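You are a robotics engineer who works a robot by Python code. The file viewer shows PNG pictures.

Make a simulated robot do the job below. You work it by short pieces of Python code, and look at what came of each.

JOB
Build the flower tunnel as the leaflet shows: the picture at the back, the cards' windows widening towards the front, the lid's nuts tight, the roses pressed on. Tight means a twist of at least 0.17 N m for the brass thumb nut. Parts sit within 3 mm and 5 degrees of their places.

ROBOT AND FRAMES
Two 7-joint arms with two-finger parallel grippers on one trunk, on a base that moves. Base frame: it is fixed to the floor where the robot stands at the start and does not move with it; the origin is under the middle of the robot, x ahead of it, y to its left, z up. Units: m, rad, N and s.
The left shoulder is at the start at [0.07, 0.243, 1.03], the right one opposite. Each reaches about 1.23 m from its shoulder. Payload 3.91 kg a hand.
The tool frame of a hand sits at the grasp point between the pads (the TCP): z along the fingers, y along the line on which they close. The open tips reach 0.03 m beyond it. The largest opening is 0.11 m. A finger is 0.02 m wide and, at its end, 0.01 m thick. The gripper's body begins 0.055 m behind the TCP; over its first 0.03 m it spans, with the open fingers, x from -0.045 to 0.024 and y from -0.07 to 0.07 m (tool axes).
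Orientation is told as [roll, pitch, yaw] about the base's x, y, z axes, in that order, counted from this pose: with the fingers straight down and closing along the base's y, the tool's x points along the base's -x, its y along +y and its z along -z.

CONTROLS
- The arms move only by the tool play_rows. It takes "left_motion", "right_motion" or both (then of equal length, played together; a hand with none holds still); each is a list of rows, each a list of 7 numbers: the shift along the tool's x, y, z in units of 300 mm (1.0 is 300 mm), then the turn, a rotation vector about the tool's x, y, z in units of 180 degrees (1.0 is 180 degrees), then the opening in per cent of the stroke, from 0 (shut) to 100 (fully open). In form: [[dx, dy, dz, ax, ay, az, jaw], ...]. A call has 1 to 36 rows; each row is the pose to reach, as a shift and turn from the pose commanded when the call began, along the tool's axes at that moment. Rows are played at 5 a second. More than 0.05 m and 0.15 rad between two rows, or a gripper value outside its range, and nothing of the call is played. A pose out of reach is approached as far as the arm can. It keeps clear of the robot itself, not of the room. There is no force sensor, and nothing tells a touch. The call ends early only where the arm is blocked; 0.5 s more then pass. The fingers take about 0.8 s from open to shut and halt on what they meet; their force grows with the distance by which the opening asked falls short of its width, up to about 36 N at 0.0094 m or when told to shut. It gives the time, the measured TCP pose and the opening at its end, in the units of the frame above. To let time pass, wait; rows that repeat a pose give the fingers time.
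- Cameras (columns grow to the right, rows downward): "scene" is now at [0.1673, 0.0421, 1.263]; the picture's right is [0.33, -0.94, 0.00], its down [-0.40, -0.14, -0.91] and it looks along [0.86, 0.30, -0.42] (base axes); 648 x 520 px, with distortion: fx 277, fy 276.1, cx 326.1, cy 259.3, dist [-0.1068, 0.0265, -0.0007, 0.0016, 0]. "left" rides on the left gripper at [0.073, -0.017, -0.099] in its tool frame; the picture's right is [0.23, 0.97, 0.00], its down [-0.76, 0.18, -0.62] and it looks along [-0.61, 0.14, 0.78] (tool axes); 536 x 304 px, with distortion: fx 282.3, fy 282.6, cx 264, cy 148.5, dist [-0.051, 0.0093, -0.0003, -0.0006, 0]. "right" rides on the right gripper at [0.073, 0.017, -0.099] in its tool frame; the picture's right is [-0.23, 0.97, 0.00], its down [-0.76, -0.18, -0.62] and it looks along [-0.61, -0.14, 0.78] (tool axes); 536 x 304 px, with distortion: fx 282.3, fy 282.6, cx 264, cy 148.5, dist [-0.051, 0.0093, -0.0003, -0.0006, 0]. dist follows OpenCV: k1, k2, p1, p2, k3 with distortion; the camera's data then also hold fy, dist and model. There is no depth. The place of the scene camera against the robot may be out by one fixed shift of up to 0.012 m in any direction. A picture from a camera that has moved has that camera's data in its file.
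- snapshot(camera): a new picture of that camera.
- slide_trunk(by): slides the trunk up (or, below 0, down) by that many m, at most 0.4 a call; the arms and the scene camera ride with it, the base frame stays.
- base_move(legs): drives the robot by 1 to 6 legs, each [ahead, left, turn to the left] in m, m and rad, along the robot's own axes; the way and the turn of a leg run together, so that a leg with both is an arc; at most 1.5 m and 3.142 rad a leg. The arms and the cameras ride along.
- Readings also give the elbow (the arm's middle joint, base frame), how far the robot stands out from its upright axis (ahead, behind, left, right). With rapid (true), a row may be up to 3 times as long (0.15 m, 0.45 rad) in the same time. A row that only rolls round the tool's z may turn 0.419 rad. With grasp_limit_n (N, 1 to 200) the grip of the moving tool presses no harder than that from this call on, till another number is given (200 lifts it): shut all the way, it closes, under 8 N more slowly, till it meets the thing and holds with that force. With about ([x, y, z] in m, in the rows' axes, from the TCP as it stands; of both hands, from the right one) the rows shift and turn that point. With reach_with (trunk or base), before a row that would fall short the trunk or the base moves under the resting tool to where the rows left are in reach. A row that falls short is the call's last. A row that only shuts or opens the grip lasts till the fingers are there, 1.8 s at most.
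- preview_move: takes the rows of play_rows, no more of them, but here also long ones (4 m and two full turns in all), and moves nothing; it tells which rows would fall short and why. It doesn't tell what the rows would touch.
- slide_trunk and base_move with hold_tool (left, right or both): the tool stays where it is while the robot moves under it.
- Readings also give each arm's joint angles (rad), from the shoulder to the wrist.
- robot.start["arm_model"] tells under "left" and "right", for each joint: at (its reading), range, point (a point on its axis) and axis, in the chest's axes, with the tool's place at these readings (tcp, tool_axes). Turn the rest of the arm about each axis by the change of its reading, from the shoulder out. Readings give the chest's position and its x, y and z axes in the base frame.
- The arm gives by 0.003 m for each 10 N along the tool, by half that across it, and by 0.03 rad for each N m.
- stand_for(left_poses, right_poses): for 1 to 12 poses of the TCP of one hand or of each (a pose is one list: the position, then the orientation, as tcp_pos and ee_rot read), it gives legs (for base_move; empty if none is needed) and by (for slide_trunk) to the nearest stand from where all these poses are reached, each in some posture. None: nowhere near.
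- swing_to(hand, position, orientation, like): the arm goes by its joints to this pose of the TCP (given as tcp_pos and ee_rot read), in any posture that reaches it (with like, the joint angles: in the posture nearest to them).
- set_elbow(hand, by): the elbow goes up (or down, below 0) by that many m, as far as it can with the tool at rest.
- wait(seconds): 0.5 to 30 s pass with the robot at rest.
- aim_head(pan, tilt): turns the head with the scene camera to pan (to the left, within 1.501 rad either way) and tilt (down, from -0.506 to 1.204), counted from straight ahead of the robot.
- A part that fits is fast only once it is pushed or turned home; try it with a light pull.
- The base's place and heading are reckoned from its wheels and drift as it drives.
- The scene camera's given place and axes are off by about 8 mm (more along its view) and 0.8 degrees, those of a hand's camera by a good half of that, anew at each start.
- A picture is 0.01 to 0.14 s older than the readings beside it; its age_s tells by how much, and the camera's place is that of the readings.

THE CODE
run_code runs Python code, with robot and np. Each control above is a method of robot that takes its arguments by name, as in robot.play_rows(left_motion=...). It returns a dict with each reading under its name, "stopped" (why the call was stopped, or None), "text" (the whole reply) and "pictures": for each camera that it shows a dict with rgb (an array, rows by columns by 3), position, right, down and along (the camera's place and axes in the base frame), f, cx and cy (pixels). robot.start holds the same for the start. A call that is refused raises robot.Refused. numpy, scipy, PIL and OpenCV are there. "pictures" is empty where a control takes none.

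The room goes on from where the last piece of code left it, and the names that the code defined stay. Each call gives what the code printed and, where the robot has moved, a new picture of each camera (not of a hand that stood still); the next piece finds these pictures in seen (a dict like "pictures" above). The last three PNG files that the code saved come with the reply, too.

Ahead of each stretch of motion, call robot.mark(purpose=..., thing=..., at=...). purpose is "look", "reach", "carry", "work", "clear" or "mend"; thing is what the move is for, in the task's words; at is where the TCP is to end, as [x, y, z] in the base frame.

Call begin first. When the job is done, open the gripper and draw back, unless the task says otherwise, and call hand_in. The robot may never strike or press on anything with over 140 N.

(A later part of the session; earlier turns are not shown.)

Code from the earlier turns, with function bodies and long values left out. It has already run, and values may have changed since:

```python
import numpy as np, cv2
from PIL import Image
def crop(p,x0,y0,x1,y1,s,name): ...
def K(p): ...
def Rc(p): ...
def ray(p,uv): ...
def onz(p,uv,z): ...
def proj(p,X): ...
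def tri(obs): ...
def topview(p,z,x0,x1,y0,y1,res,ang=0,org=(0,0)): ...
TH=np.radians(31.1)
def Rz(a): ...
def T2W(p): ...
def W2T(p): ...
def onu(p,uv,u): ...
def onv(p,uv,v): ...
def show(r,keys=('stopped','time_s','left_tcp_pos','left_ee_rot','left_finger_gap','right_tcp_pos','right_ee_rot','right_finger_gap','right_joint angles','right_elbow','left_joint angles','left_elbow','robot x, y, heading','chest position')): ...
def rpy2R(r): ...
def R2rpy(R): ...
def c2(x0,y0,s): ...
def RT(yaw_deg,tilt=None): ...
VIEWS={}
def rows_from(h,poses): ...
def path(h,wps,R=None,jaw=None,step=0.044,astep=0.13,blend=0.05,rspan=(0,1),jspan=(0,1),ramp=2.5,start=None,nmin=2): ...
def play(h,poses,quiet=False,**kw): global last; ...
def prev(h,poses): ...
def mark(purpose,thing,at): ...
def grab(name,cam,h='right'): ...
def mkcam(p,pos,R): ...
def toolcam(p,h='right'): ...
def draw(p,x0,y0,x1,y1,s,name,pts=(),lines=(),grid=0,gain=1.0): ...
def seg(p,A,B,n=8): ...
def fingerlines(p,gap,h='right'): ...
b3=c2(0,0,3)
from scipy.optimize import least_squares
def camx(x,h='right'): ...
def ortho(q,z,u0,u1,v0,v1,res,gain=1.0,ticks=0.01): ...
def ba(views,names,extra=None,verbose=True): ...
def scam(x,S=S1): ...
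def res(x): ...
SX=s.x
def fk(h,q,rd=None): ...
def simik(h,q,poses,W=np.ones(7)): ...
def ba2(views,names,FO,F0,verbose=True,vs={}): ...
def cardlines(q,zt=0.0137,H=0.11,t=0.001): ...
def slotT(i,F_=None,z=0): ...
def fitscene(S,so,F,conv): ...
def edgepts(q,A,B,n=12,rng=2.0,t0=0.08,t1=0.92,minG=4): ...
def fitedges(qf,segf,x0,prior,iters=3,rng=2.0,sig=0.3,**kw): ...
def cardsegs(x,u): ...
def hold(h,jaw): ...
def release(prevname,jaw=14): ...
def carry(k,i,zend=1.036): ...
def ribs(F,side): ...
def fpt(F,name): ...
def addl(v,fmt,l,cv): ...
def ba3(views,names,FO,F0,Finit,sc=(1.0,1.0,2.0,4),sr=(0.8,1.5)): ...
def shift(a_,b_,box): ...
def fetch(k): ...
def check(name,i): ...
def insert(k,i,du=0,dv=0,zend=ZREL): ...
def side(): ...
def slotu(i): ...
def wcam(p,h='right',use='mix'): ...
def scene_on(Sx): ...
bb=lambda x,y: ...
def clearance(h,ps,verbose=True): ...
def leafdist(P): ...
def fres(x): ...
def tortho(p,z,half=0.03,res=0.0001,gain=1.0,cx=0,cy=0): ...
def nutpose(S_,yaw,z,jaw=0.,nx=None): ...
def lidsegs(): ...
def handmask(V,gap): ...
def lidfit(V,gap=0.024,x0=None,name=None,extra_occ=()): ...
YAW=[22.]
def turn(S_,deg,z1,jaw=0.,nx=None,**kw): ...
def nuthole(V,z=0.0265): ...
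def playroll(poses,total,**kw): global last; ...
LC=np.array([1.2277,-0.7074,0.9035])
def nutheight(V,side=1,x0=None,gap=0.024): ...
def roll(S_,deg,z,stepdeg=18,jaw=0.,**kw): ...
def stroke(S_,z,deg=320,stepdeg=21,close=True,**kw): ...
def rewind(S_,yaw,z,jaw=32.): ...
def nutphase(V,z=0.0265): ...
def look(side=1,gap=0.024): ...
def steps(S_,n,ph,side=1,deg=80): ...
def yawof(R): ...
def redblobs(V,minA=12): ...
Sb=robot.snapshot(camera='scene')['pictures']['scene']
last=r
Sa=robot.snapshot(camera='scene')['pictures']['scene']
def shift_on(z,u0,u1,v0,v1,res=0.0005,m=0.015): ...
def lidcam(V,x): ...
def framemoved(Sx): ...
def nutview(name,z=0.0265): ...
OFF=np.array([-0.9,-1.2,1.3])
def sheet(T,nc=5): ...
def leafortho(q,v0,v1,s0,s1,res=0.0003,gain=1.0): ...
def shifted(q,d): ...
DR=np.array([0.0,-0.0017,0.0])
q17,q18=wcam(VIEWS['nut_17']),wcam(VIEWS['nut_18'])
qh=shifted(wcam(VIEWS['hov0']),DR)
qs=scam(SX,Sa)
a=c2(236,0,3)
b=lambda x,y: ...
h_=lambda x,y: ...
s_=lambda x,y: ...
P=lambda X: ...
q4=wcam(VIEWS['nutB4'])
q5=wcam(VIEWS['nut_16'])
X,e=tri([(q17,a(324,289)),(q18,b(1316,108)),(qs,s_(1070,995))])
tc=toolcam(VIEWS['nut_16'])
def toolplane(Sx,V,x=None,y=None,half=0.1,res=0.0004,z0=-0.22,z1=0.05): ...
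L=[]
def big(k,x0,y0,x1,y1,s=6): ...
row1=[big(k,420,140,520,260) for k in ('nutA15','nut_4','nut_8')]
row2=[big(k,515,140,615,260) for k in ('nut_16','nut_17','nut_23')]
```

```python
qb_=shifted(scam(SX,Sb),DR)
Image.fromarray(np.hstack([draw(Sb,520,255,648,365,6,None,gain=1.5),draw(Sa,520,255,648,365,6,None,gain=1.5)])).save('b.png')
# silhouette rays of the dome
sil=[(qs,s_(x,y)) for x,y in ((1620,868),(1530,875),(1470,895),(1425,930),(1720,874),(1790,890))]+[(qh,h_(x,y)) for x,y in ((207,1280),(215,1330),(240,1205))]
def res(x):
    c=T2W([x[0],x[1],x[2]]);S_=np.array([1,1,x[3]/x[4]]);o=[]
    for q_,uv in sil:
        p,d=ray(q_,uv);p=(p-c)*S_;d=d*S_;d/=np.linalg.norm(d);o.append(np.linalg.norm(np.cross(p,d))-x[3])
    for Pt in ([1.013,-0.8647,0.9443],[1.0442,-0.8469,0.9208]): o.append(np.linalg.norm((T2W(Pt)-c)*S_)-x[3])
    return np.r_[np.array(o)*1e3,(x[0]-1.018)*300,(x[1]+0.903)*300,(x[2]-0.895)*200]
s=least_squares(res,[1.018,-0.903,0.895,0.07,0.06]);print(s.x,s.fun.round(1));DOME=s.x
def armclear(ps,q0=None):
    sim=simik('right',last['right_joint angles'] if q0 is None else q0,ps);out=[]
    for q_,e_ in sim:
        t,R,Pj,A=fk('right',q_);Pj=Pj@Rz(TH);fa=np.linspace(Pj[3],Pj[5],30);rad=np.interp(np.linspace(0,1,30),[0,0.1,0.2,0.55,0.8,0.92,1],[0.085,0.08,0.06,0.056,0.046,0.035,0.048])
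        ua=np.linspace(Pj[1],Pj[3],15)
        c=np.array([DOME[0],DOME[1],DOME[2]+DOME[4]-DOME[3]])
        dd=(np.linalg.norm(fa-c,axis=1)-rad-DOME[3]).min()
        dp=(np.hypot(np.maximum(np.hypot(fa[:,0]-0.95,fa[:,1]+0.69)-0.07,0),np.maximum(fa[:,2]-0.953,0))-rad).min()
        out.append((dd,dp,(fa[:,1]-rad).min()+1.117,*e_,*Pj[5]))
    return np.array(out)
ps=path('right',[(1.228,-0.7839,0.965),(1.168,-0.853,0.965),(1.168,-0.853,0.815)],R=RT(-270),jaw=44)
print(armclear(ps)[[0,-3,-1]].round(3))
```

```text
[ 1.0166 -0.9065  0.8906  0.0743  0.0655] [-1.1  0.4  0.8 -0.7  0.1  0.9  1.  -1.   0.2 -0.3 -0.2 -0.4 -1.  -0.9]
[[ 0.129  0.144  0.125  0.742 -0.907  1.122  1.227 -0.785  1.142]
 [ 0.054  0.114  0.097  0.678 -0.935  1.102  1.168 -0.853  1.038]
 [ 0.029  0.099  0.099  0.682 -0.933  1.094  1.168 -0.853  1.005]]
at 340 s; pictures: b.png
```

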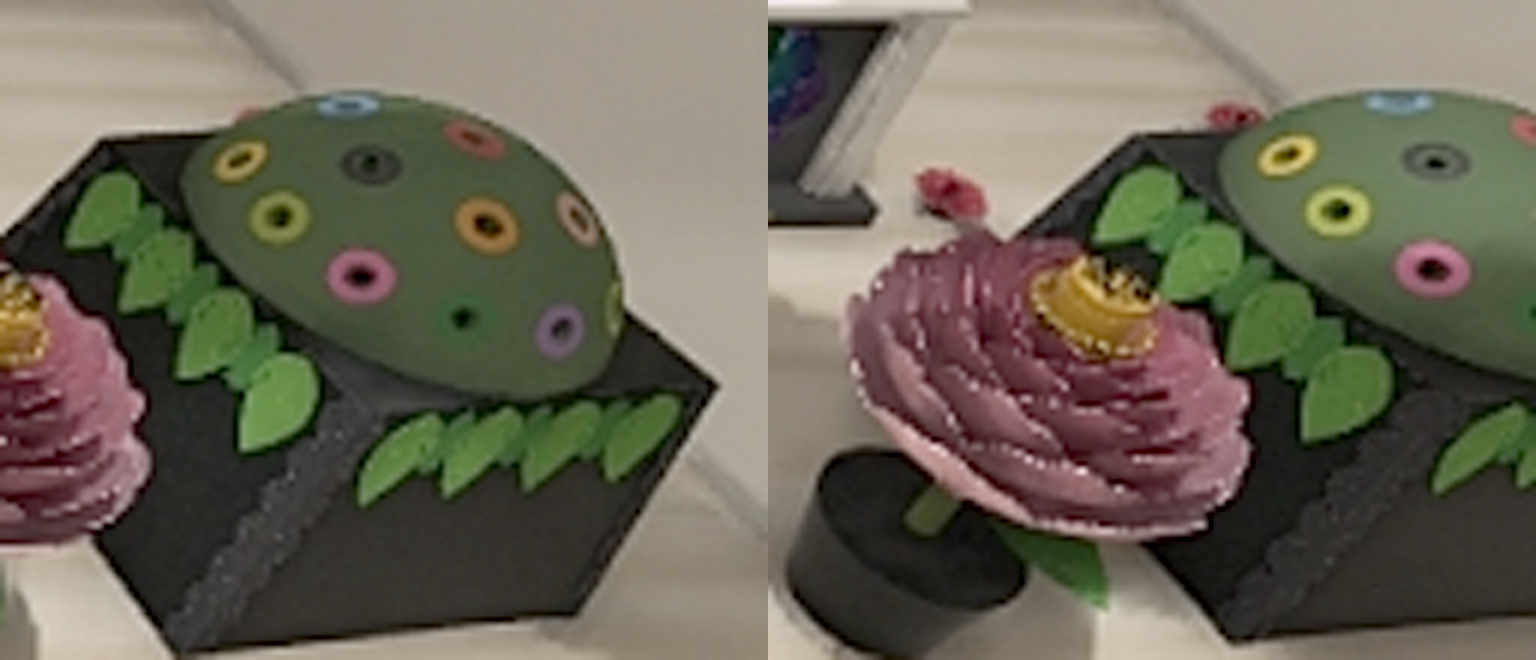

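```python
mark('clear','second thumb nut',(1.228,-0.80,0.965))
r=play('right',hold('right',44),quiet=True)
ps=path('right',[(1.228,-0.795,0.968),(1.168,-0.854,0.968),(1.168,-0.854,0.868)],R=RT(-270),jaw=44,blend=[0.015,0.03],step=0.035)
print(np.array([W2T(p[0]) for p in ps]).round(3))
mark('reach','first rose',(1.168,-0.853,0.815))
r=play('right',ps)
V=grab('rC1','right');q=wcam(V)
print(armclear(hold('right',44)).round(3))
B=ortho(q,0.786,1.168-0.03,1.168+0.03,-0.853-0.03,-0.853+0.03,0.0001,gain=1.3);Image.fromarray(B).save('a.png')
```

```text
[[ 1.228 -0.787  0.95 ]
 [ 1.224 -0.798  0.966]
 [ 1.199 -0.823  0.968]
 [ 1.175 -0.847  0.963]
 [ 1.168 -0.854  0.931]
 [ 1.168 -0.854  0.896]
 [ 1.168 -0.854  0.875]
 [ 1.168 -0.854  0.868]]
t=342.2 n=8 stop=None cmd=[ 1.168 -0.854  0.868] err(mm)=[-1.4 -1.  -0.1] rot(mrad)=[-0.   1.   2.4] gap=0.0482 elbow=[ 0.67 -0.93  1.11] q=[1.415, 1.309, -1.51, 1.536, -1.609, 1.477, 1.803] chestz=1.1349
[[ 0.068  0.124  0.098  0.676 -0.934  1.106  1.168 -0.854  1.058]]
at 342 s; pictures: scene, right, a.png
```

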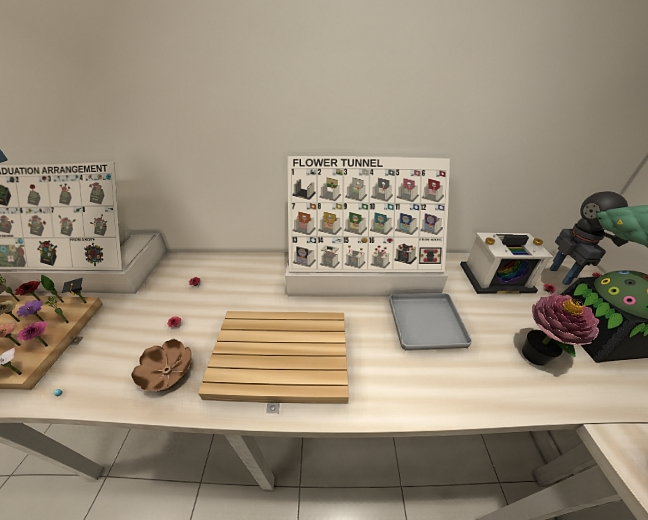

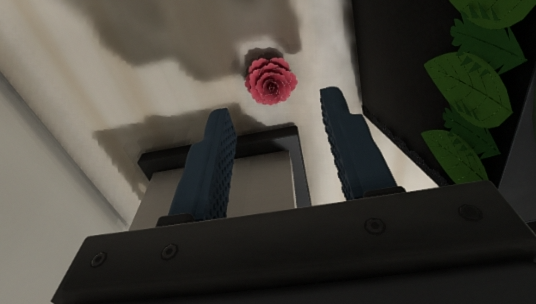

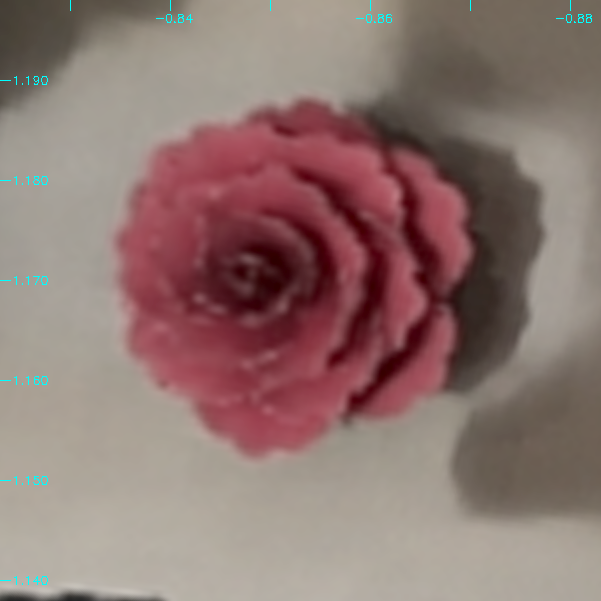

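```python
ps=path('right',[(1.170,-0.8515,0.845),(1.170,-0.8515,0.815)],step=0.018,blend=0.01)
r=play('right',ps)
V=grab('rC2','right');q=wcam(V)
print(armclear(hold('right',44)).round(3))
def roseview(V,zs=(0.029,0.023),half=0.03,res=0.0001,gain=1.5,rad=(0.018,0.003)):
    ims=[]
    for z_,r_ in zip(zs,rad):
        B=tortho(V,z_,half=half,res=res,gain=gain);n=B.shape[0]//2;cv2.circle(B,(n,n),int(r_/res),(0,255,255),1);ims.append(B)
    return np.hstack(ims)
Image.fromarray(roseview(V)).save('a.png')
```

```text
t=343.8 n=6 stop=None cmd=[ 1.17   -0.8515  0.815 ] err(mm)=[-0.9 -0.1  0.6] rot(mrad)=[-0.   1.   2.4] gap=0.0482 elbow=[ 0.68 -0.93  1.1 ] q=[1.41, 1.292, -1.59, 1.518, -1.607, 1.389, 1.805] chestz=1.1297
[[ 0.03   0.099  0.1    0.684 -0.932  1.096  1.17  -0.851  1.005]]
at 344 s; pictures: scene, right, a.png
```

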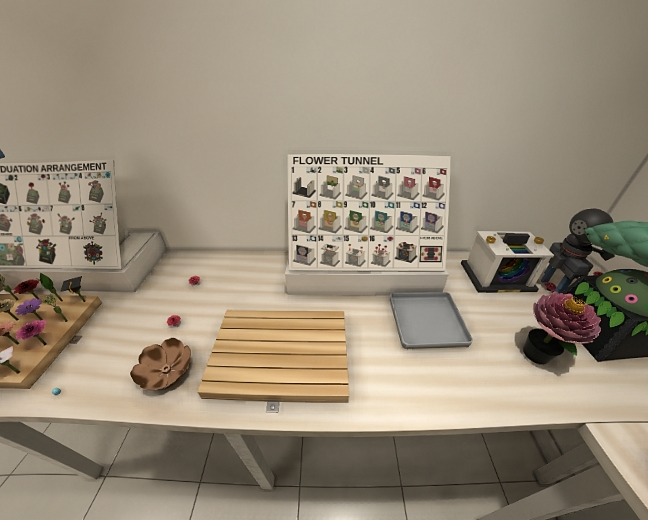

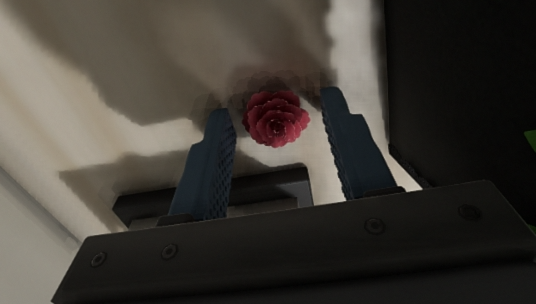

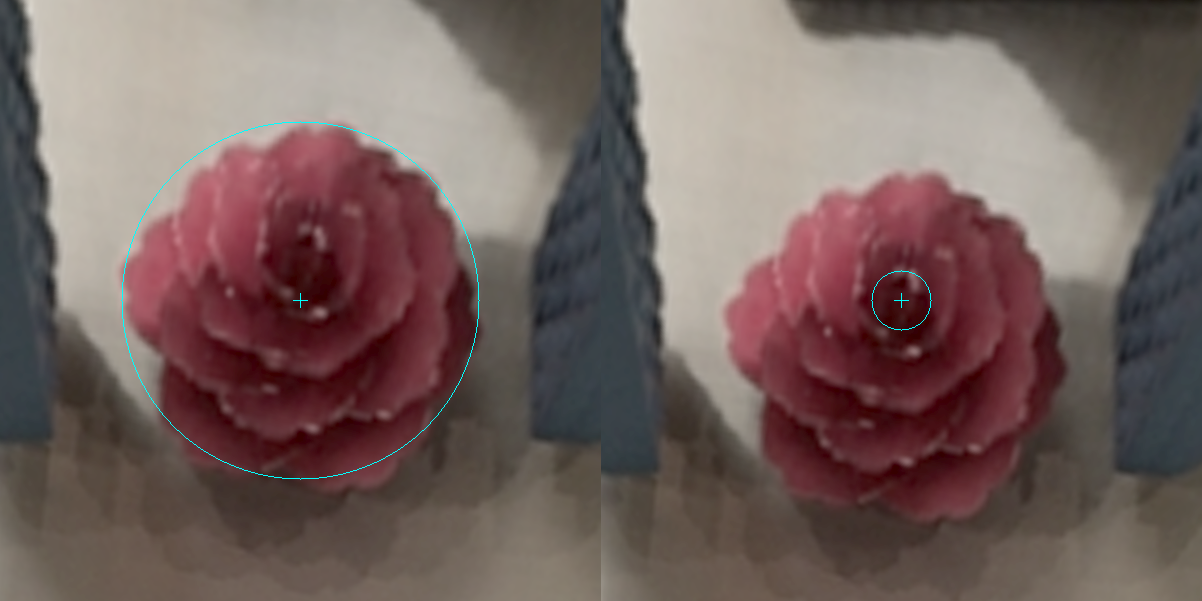

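```python
C0=np.array([1.170,-0.8513])
keys=['nut_17','nut_18','rC1','rC2']
T=[]
for k in keys:
    B=ortho(wcam(VIEWS[k]),0.788,C0[0]-0.024,C0[0]+0.024,C0[1]-0.024,C0[1]+0.024,0.00006,gain=1.5,ticks=0);n=B.shape[0]//2
    cv2.drawMarker(B,(n,n),(0,255,255),cv2.MARKER_CROSS,14,1);T.append(B);c=W2T(wcam(VIEWS[k])['position']);print(k,c.round(4),'slope',((c[:2]-C0)/(c[2]-0.788)).round(3))
Image.fromarray(sheet(T,2)).save('a.png')
```

```text
nut_17 [ 1.3121 -0.785   1.0415] slope [0.56  0.262]
nut_18 [ 1.2916 -0.8386  1.0416] slope [0.48 0.05]
rC1 [ 1.1547 -0.9364  0.9647] slope [-0.087 -0.482]
rC2 [ 1.157  -0.9335  0.9121] slope [-0.105 -0.662]
at 344 s; pictures: a.png
```

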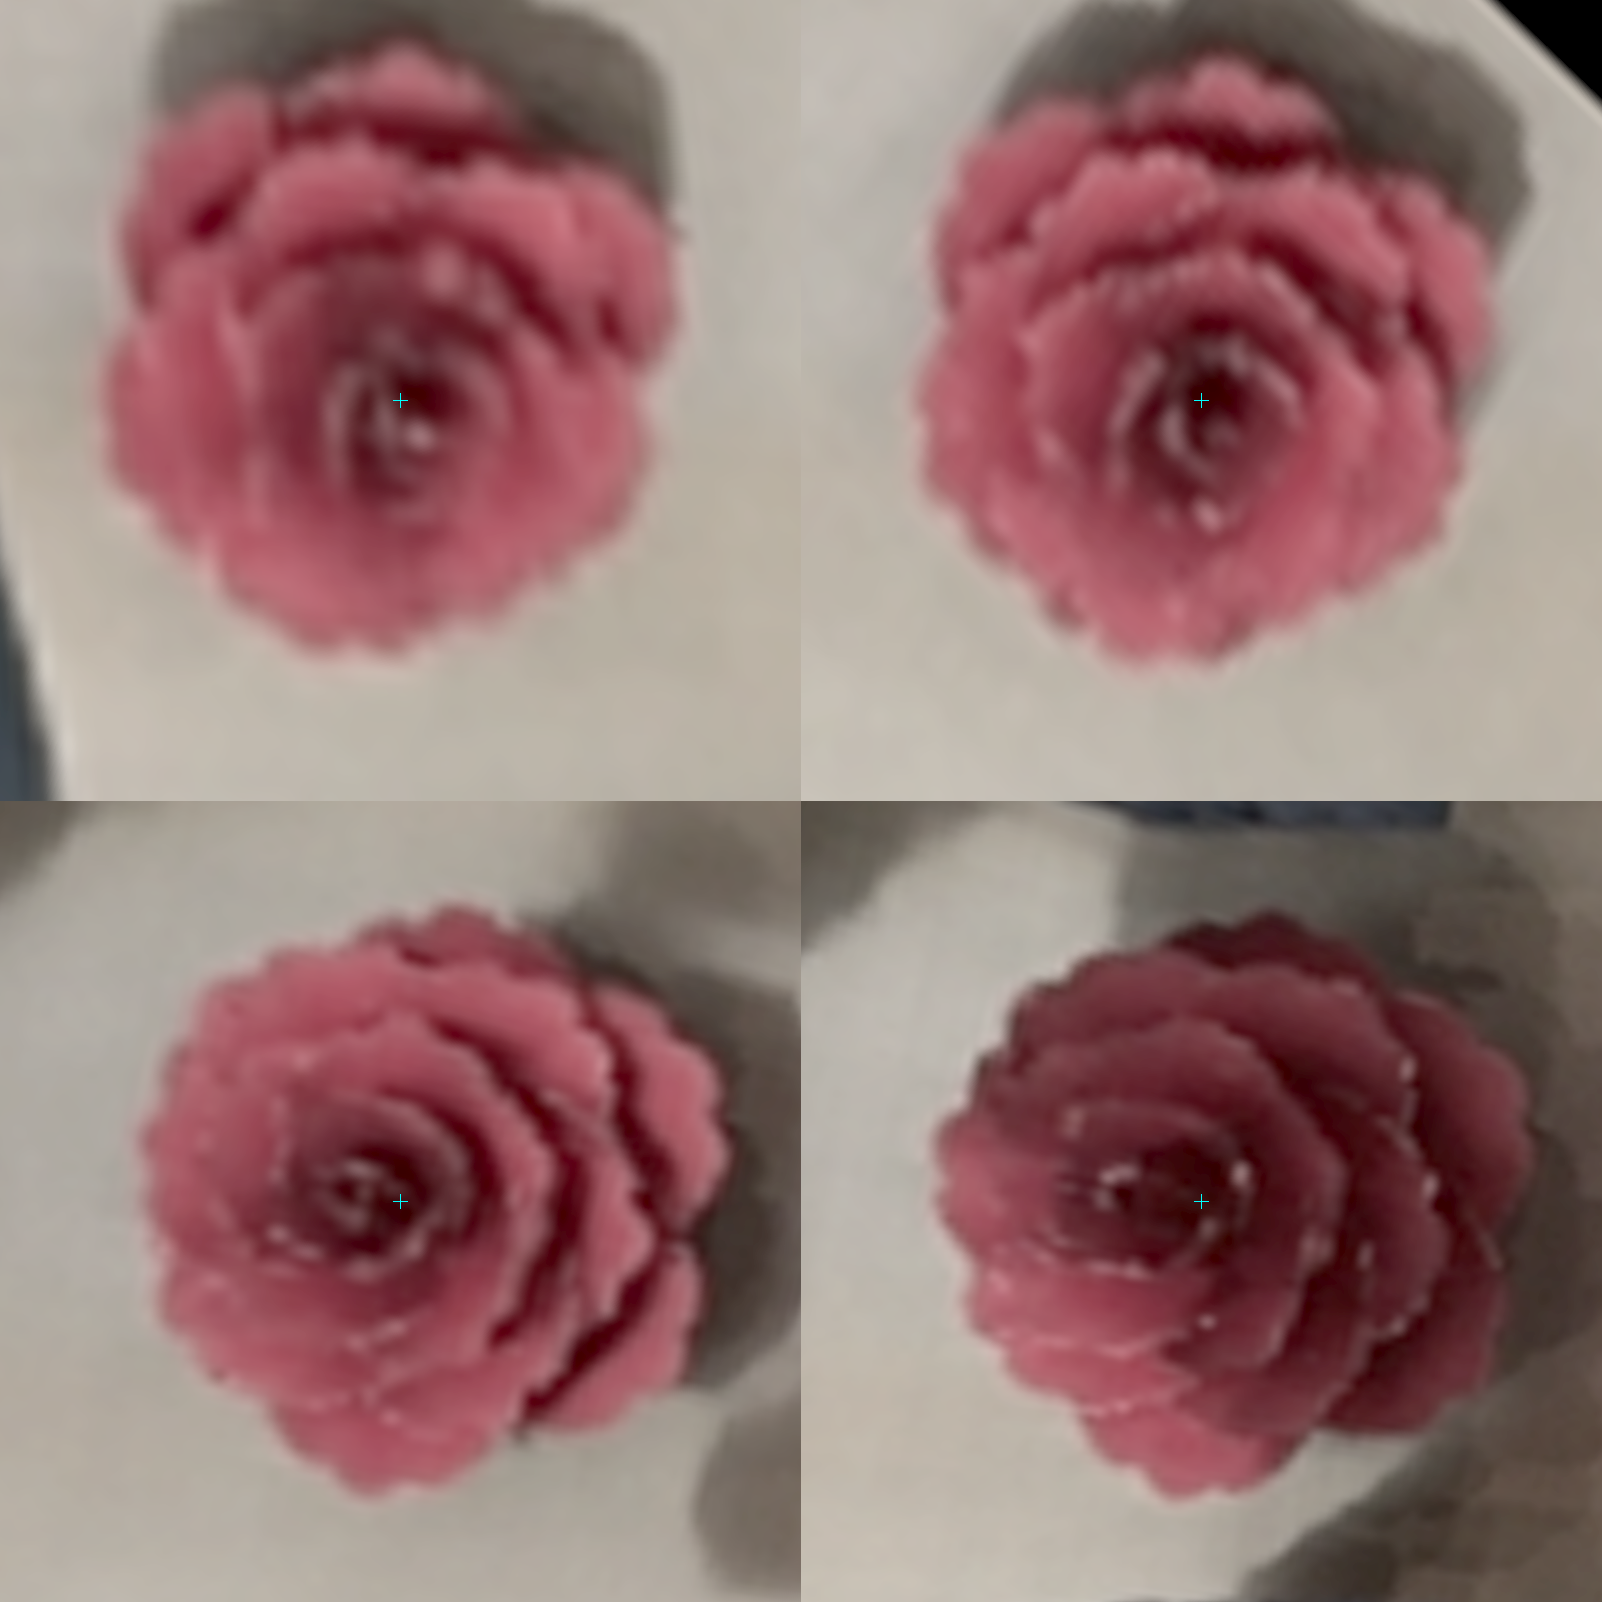

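```python
p=T2W([1.1702,-0.8508,0.8138])
r=play('right',[(p,RT(-270),44.),(p,RT(-270),0.)],grasp_limit_n=16)
V=grab('rC3','right')
def roseview(V,tab=0.0398,half=0.026,res=0.00007,gain=1.6,cx=0,cy=0):
    ims=[]
    for h_,rr in ((0.0094,(0.018,)),(0.0186,(0.002,0.0055))):
        B=tortho(V,tab-h_,half=half,res=res,gain=gain);n=B.shape[0]//2
        for r_ in rr: cv2.circle(B,(int(round(n-cy/res)),int(round(n+cx/res))),int(r_/res),(0,255,255),1)
        ims.append(B)
    return np.hstack(ims)
Image.fromarray(roseview(V)).save('a.png')
```

```text
t=345.3 n=2 stop=None cmd=[ 1.1702 -0.8508  0.8138] err(mm)=[-0.1 -0.9  0.4] rot(mrad)=[ 1.  -2.   1.4] gap=0.0349 elbow=[ 0.68 -0.93  1.1 ] q=[1.407, 1.292, -1.588, 1.518, -1.609, 1.386, 1.806] chestz=1.1297
at 345 s; pictures: scene, right, a.png
```

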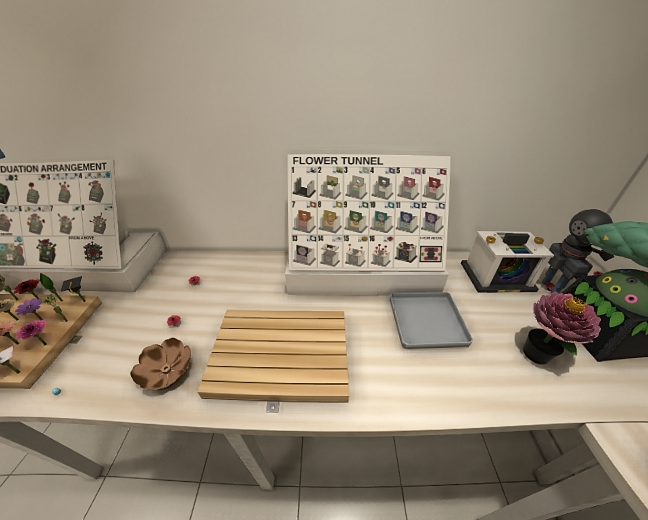

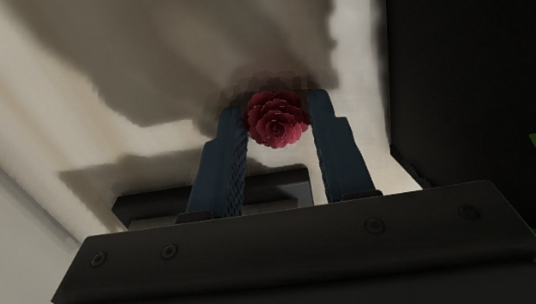

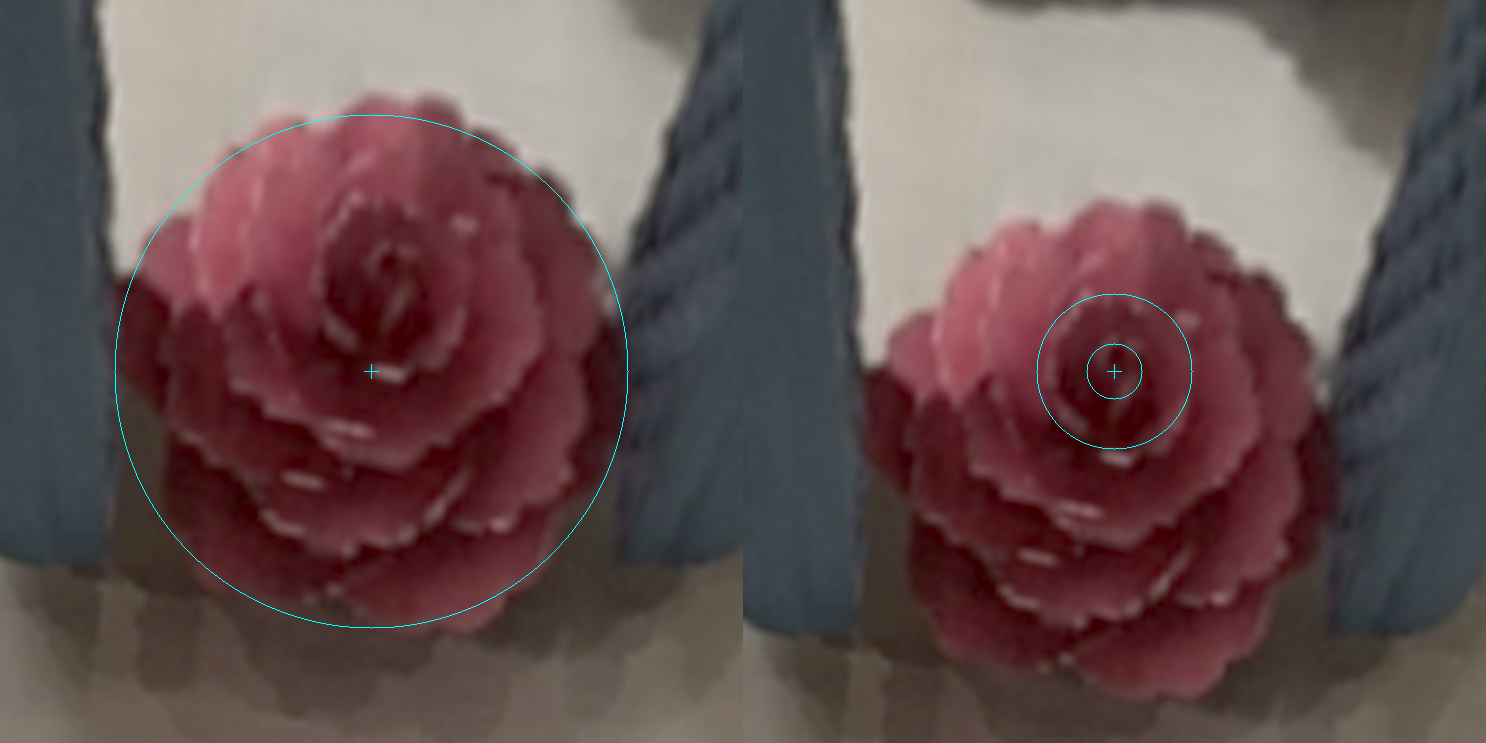

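```python
LC2=LC+np.array([0.0002,-0.0019,0.0008])
PFR=LC2[:2]+np.array([-0.037,-0.043])
ps=path('right',[(1.1702,-0.8508,0.992),(PFR[0],PFR[1],0.992),(PFR[0],PFR[1],0.987)],R=RT(-180),blend=[0.04,0.004],step=0.035,rspan=(0.28,1))
print(np.array([[*W2T(p[0]),yawof(p[1])] for p in ps]).round(3))
mark('carry','first rose',(PFR[0],PFR[1],0.944))
r=play('right',ps);YAW[0]=-180
V=grab('rC4','right')
Image.fromarray(roseview(V)).save('b.png')
o=lidfit(V,gap=0.036,x0=[0.2,-1.9,0.8,0,0,-3],name='a.png');print(o)
```

```text
[[   1.17    -0.851    0.817   90.   ]
 [   1.17    -0.851    0.826   90.   ]
 [   1.17    -0.851    0.841   90.   ]
 [   1.17    -0.851    0.856   90.   ]
 [   1.17    -0.851    0.871   90.   ]
 [   1.17    -0.851    0.887   90.   ]
 [   1.17    -0.851    0.902   96.193]
 [   1.17    -0.851    0.917  103.295]
 [   1.17    -0.851    0.932  110.398]
 [   1.17    -0.851    0.947  117.5  ]
 [   1.17    -0.85     0.963  124.602]
 [   1.171   -0.845    0.977  131.705]
 [   1.174   -0.834    0.987  138.807]
 [   1.177   -0.82     0.991  145.909]
 [   1.18    -0.805    0.992  153.011]
 [   1.183   -0.79     0.992  160.114]
 [   1.186   -0.776    0.992  167.216]
 [   1.189   -0.761    0.992  174.318]
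 [   1.191   -0.753    0.99   178.58 ]
 [   1.191   -0.752    0.987 -180.   ]]
t=349.7 n=20 stop=None cmd=[ 1.1909 -0.7523  0.987 ] err(mm)=[-1.  -1.5  1. ] rot(mrad)=[1.  2.  0.8] gap=0.0349 elbow=[ 0.71 -0.92  1.14] q=[1.553, 1.227, -1.457, 1.63, -1.573, 1.662, 0.408] chestz=1.1353
{'x': array([-0.2844, -2.3926,  0.4331, -1.5095,  1.5138, -8.0941]), 'sd': array([0.2745, 0.0881, 0.1869, 2.2759, 3.5715, 2.533 ]), 'n': 54, 'tcp_over_lid': array([-36.5726, -42.6351,  82.9169])}
at 350 s; pictures: scene, right, b.png, a.png
```

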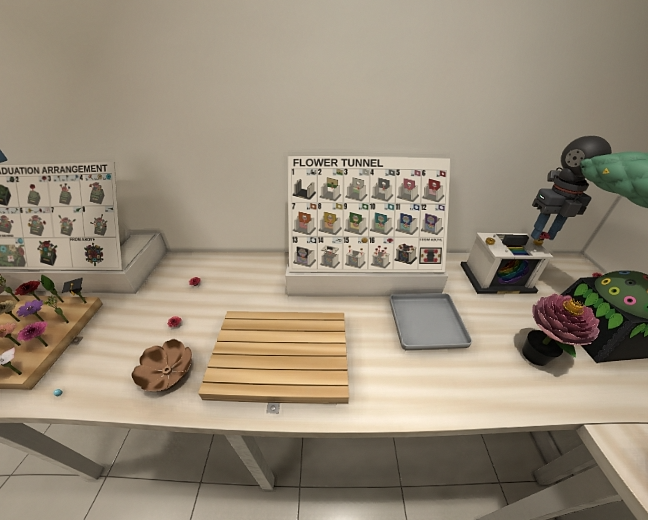

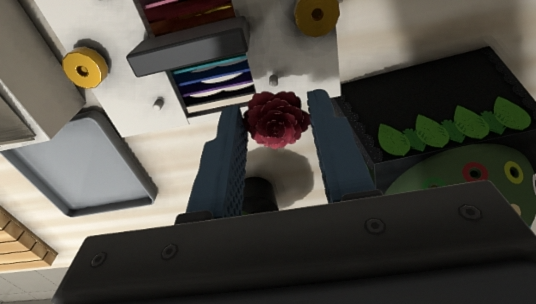

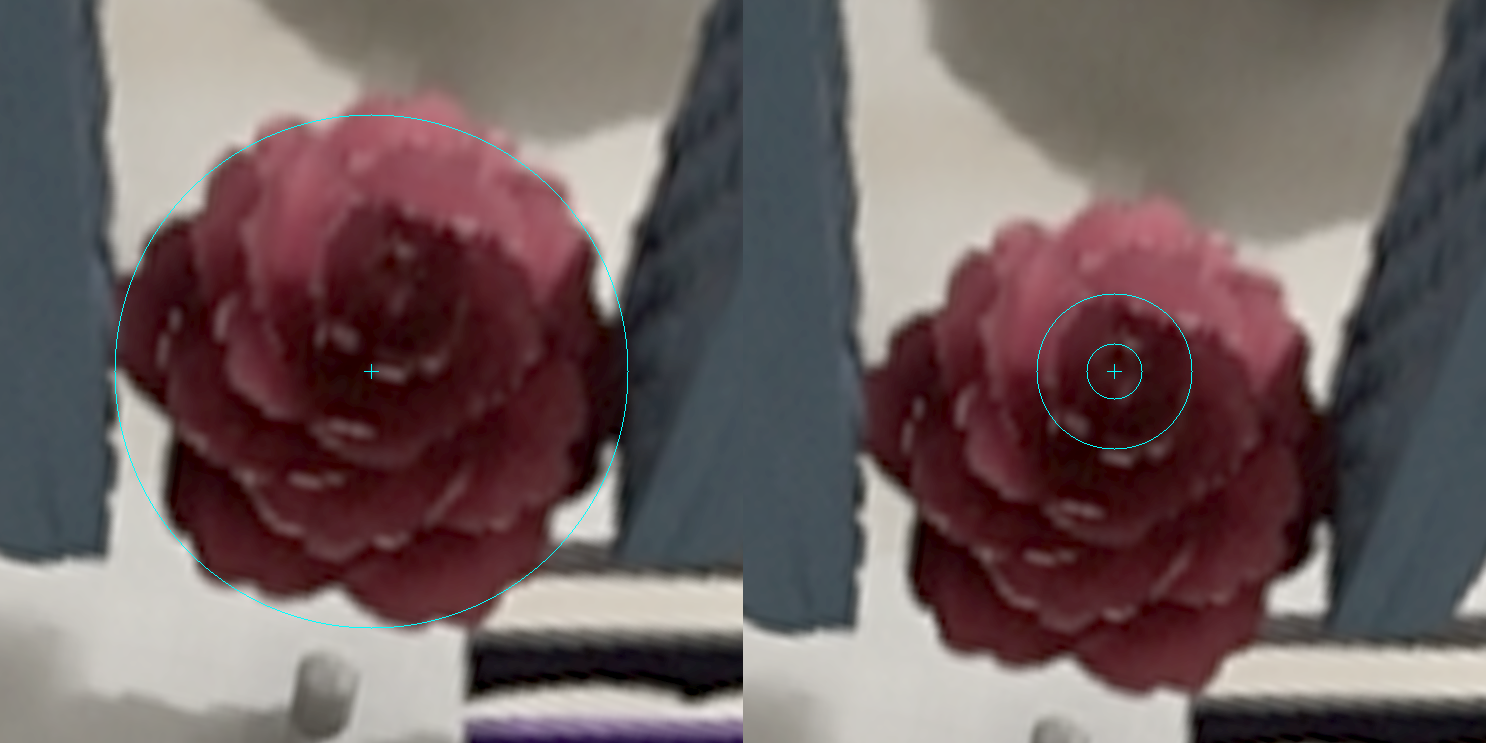

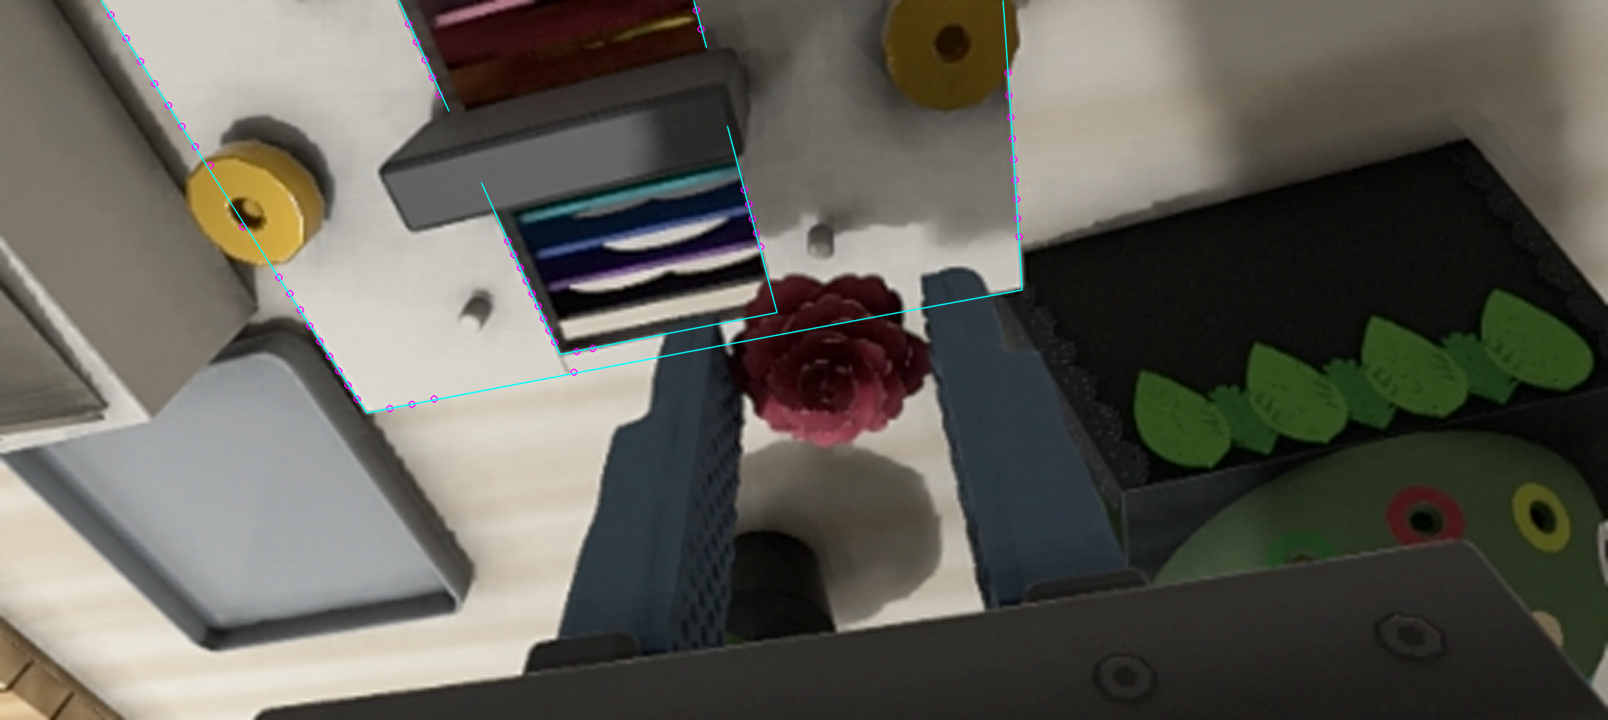

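```python
FITS={}
def pegsheet(keys,pegs=((-1,-1),(-1,1),(1,-1),(1,1)),zs=(0,0.007)):
    rows=[]
    for k,gap in keys:
        V=VIEWS[k]
        if k not in FITS: FITS[k]=lidfit(V,gap=gap,x0=[0.2,-1.9,0.8,0,0,-4] if not k.startswith('nutA') else [0,0,0,0,0,-4])
        q_=lidcam(V,FITS[k]['x']);row=[]
        for a_,b_ in pegs:
            for z in zs:
                c=LC[:2]+np.array([a_*0.037,b_*0.043])
                B=ortho(q_,LC[2]+z,c[0]-0.008,c[0]+0.008,c[1]-0.008,c[1]+0.008,0.00008,ticks=0,gain=1.0);n=B.shape[0]//2
                g=B.astype(np.float32);lo,hi=np.percentile(g,[1,99]);B=np.ascontiguousarray(np.clip((g-lo)/(hi-lo+1)*255,0,255).astype(np.uint8))
                cv2.drawMarker(B,(n,n),(0,255,255),cv2.MARKER_CROSS,10,1);cv2.circle(B,(n,n),int(0.0025/0.00008),(0,255,255),1);row.append(B)
        rows.append(np.hstack(row))
    return np.vstack(rows)
Image.fromarray(pegsheet([('rC4',0.036),('nutB4',0.024),('nut_16',0.035),('nut_17',0.023),('nutA4',0.024)])).save('a.png')
for k in FITS: print(k,FITS[k]['x'].round(1),FITS[k]['n'])
```

```text
rC4 [-0.3 -2.4  0.4 -1.4  1.4 -8.1] 54
nutB4 [ 0.2 -1.1  0.9  2.5 -0.4 -1.4] 72
nut_16 [ 0.3 -1.7  0.2  1.8 -4.6  2.3] 61
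nut_17 [ 0.5 -1.5  0.8 -3.2  5.3 -1.5] 91
nutA4 [-0.4 -1.3  0.2 -2.  -0.3 -4.7] 77
at 350 s; pictures: a.png
```

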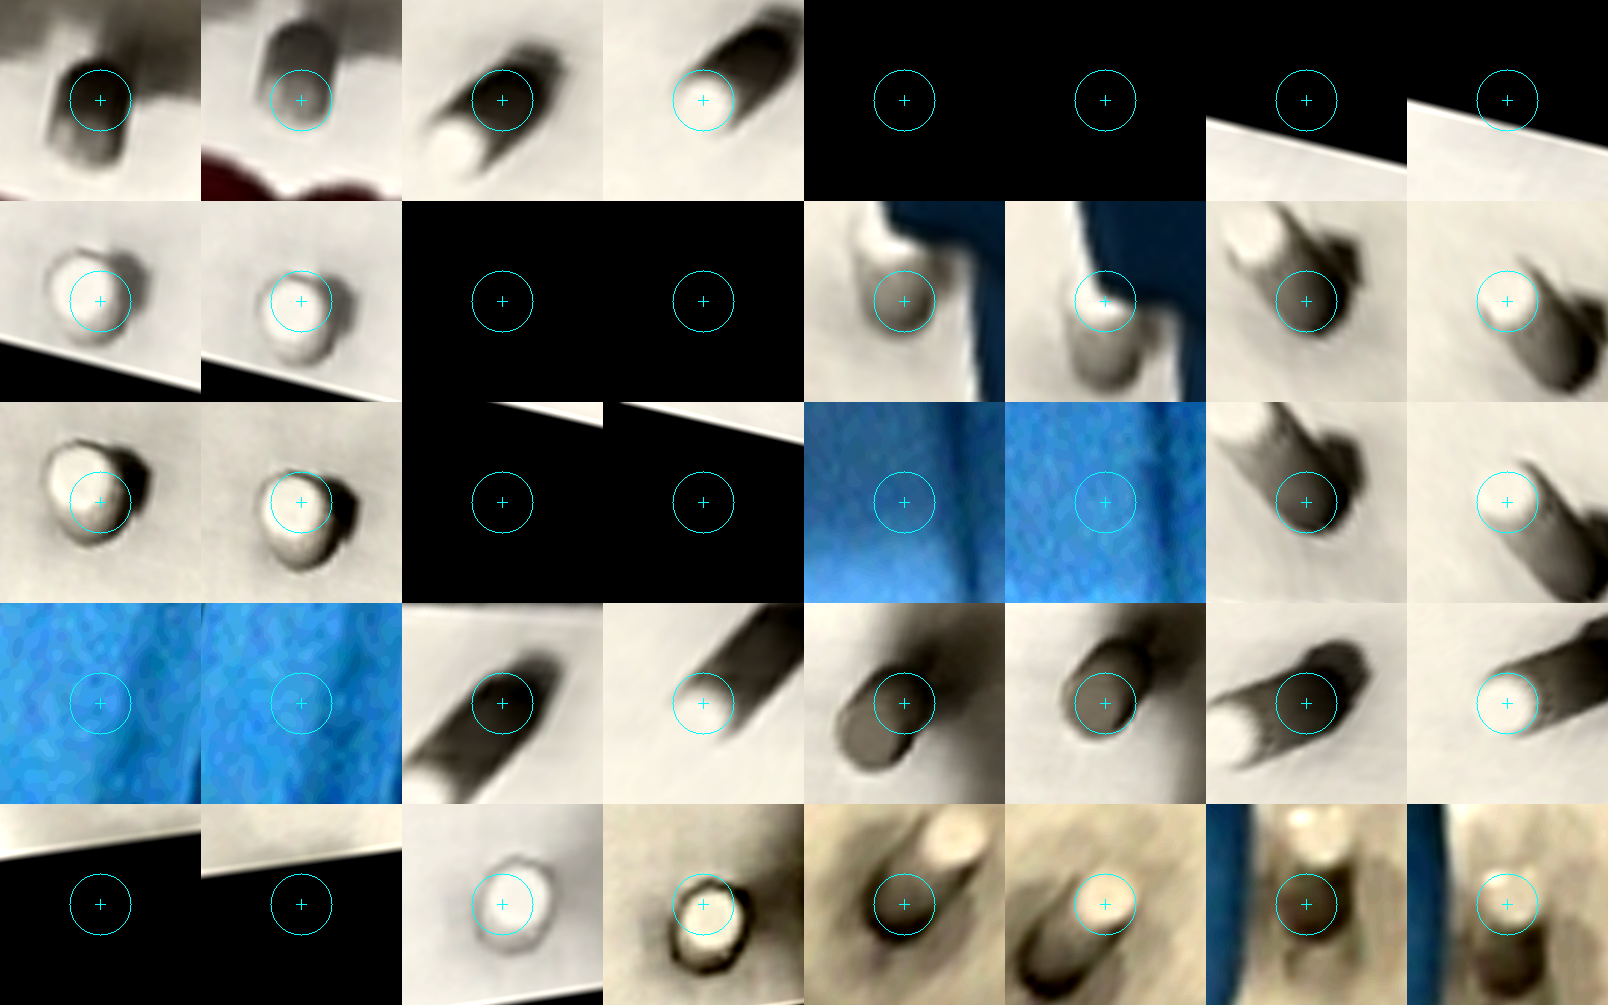

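```python
PFR=np.array([1.1908,-0.7522])
ps=path('right',[(PFR[0],PFR[1],0.9475)],step=0.008)
r=play('right',ps)
def roselook(name,gap=0.036,ref=None):
    V=grab(name,'right');Sx=robot.snapshot(camera='scene')['pictures']['scene'];V['scene']=Sx
    o=lidfit(V,gap=gap,x0=[0.,-2.1,0.6,0,0,-6]);V['lid']=o
    print('  lid',o['x'].round(1),'n',o['n'],'tcp over lid',o['tcp_over_lid'].round(1),'err',(last['dp']*1e3-OFF).round(1),'frame',framemoved(Sx))
    B=roseview(V)[:,:743]
    if ref is not None:
        B0=roseview(VIEWS[ref])[:,:743]
        f=lambda I:cv2.GaussianBlur((I[...,0].astype(np.float32)-I[...,1])/(I.sum(2)+40.),(0,0),2)
        sc=cv2.matchTemplate(f(B),f(B0)[80:660,140:600],cv2.TM_CCOEFF_NORMED);_,mx,_,loc=cv2.minMaxLoc(sc);print('  rose shift in grip x,y mm',round((loc[1]-80)*0.07,2),round(-(loc[0]-140)*0.07,2),round(mx,3))
    C=draw(Sx,470,205,563,280,10,None,gain=1.2)[:743]
    Image.fromarray(np.hstack([B,C])).save('a.png');return V
V=roselook('rC5',ref='rC4')
```

```text
t=351.7 n=8 stop=None cmd=[ 1.1908 -0.7522  0.9475] err(mm)=[ 0.  -0.6  0.1] rot(mrad)=[ 3.   4.  -0.2] gap=0.0349 elbow=[ 0.71 -0.92  1.13] q=[1.503, 1.23, -1.468, 1.634, -1.59, 1.606, 0.408] chestz=1.1352
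  lid [ 0.8 -2.3  0.6 -0.9  0.1 -8.6] n 50 tcp over lid [-37.2 -42.2  42.8] err [ 0.9  0.6 -1.2] frame (array([0., 0.]), 0.99)
Traceback (most recent call last):
  File "code120", line 16, in <module>
    V=roselook('rC5',ref='rC4')
  File "code120", line 13, in roselook
    sc=cv2.matchTemplate(f(B),f(B0)[80:660,140:600],cv2.TM_CCOEFF_NORMED);_,mx,_,loc=cv2.minMaxLoc(sc);print('  rose shift in grip x,y mm',round((loc[1]-80)*0.07,2),round(-(loc[0]-140)*0.07,2),round(mx,3))
cv2.error: OpenCV(4.12.0) /io/opencv/modules/imgproc/src/templmatch.cpp:1168: error: (-215:Assertion failed) (depth == CV_8U || depth == CV_32F) && type == _templ.type() && _img.dims() <= 2 in function 'matchTemplate'
at 352 s; pictures: scene, right
```

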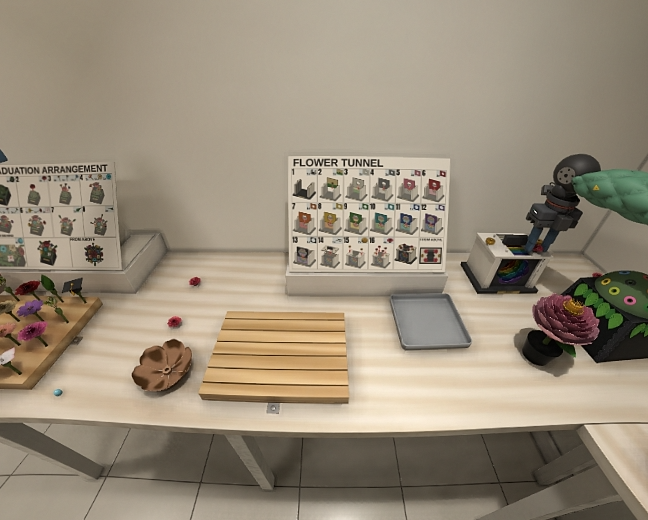

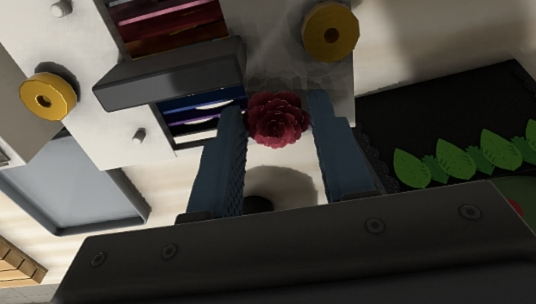

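```python
def roselook(name,gap=0.036,ref=None):
    V=grab(name,'right');Sx=robot.snapshot(camera='scene')['pictures']['scene'];V['scene']=Sx
    o=lidfit(V,gap=gap,x0=[0.,-2.1,0.6,0,0,-6]);V['lid']=o
    if o: print('  lid',o['x'].round(1),'n',o['n'],'tcp over lid',o['tcp_over_lid'].round(1),end='')
    print('  err',(last['dp']*1e3-OFF).round(1),'frame',framemoved(Sx))
    B=roseview(V)[:,:743]
    if ref is not None:
        B0=roseview(VIEWS[ref])[:,:743]
        f=lambda I:cv2.GaussianBlur(np.clip((I[...,0].astype(np.float32)-I[...,1])/(I.sum(2)+40.),0,0.1).astype(np.float32),(0,0),2)
        sc=cv2.matchTemplate(f(B),f(B0)[70:670,100:640],cv2.TM_CCOEFF_NORMED);_,mx,_,loc=cv2.minMaxLoc(sc);print('  rose shift in grip x,y mm',round((loc[1]-70)*0.07,2),round(-(loc[0]-100)*0.07,2),round(mx,3))
    C=draw(Sx,470,205,563,280,10,None,gain=1.2)[:743]
    Image.fromarray(np.hstack([B,C])).save('a.png');return V
V=roselook('rC5',ref='rC4')
```

```text
lid [ 0.8 -2.3  0.6 -0.9  0.1 -8.4] n 51 tcp over lid [-37.2 -42.2  42.8]  err [ 0.9  0.6 -1.2] frame (array([0., 0.]), 0.99)
  rose shift in grip x,y mm 0.63 0.14 0.946
at 352 s; pictures: a.png
```

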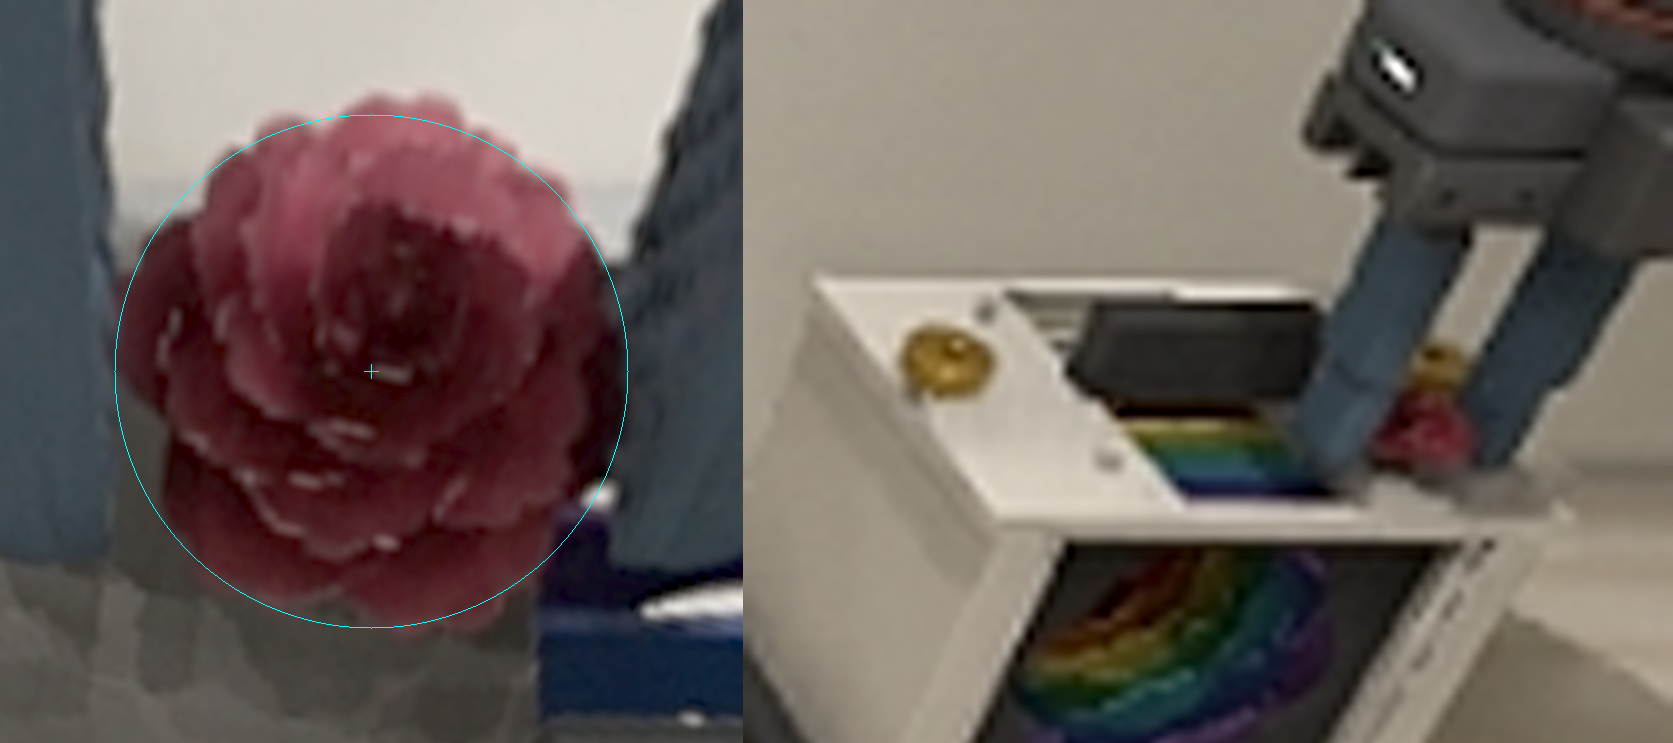

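```python
mark('work','first rose',(PFR[0],PFR[1],0.940))
ps=path('right',[(PFR[0],PFR[1],0.9405)],step=0.003,ramp=1)
r=play('right',ps,grasp_limit_n=30)
V=roselook('rC6',ref='rC5')
```

```text
t=352.7 n=4 stop=None cmd=[ 1.1908 -0.7522  0.9405] err(mm)=[-0.9 -0.7  6.4] rot(mrad)=[6.  3.  1.8] gap=0.0341 elbow=[ 0.71 -0.92  1.12] q=[1.497, 1.227, -1.466, 1.63, -1.588, 1.602, 0.407] chestz=1.1357
  lid [ 0.7 -2.8 -1.4 -2.2  0.2 -5.4] n 53 tcp over lid [-37.6 -41.8  40.9]  err [0.  0.5 5.1] frame (array([0.25, 0.25]), 0.987)
  rose shift in grip x,y mm -0.07 0.0 0.992
at 353 s; pictures: scene, a.png
```

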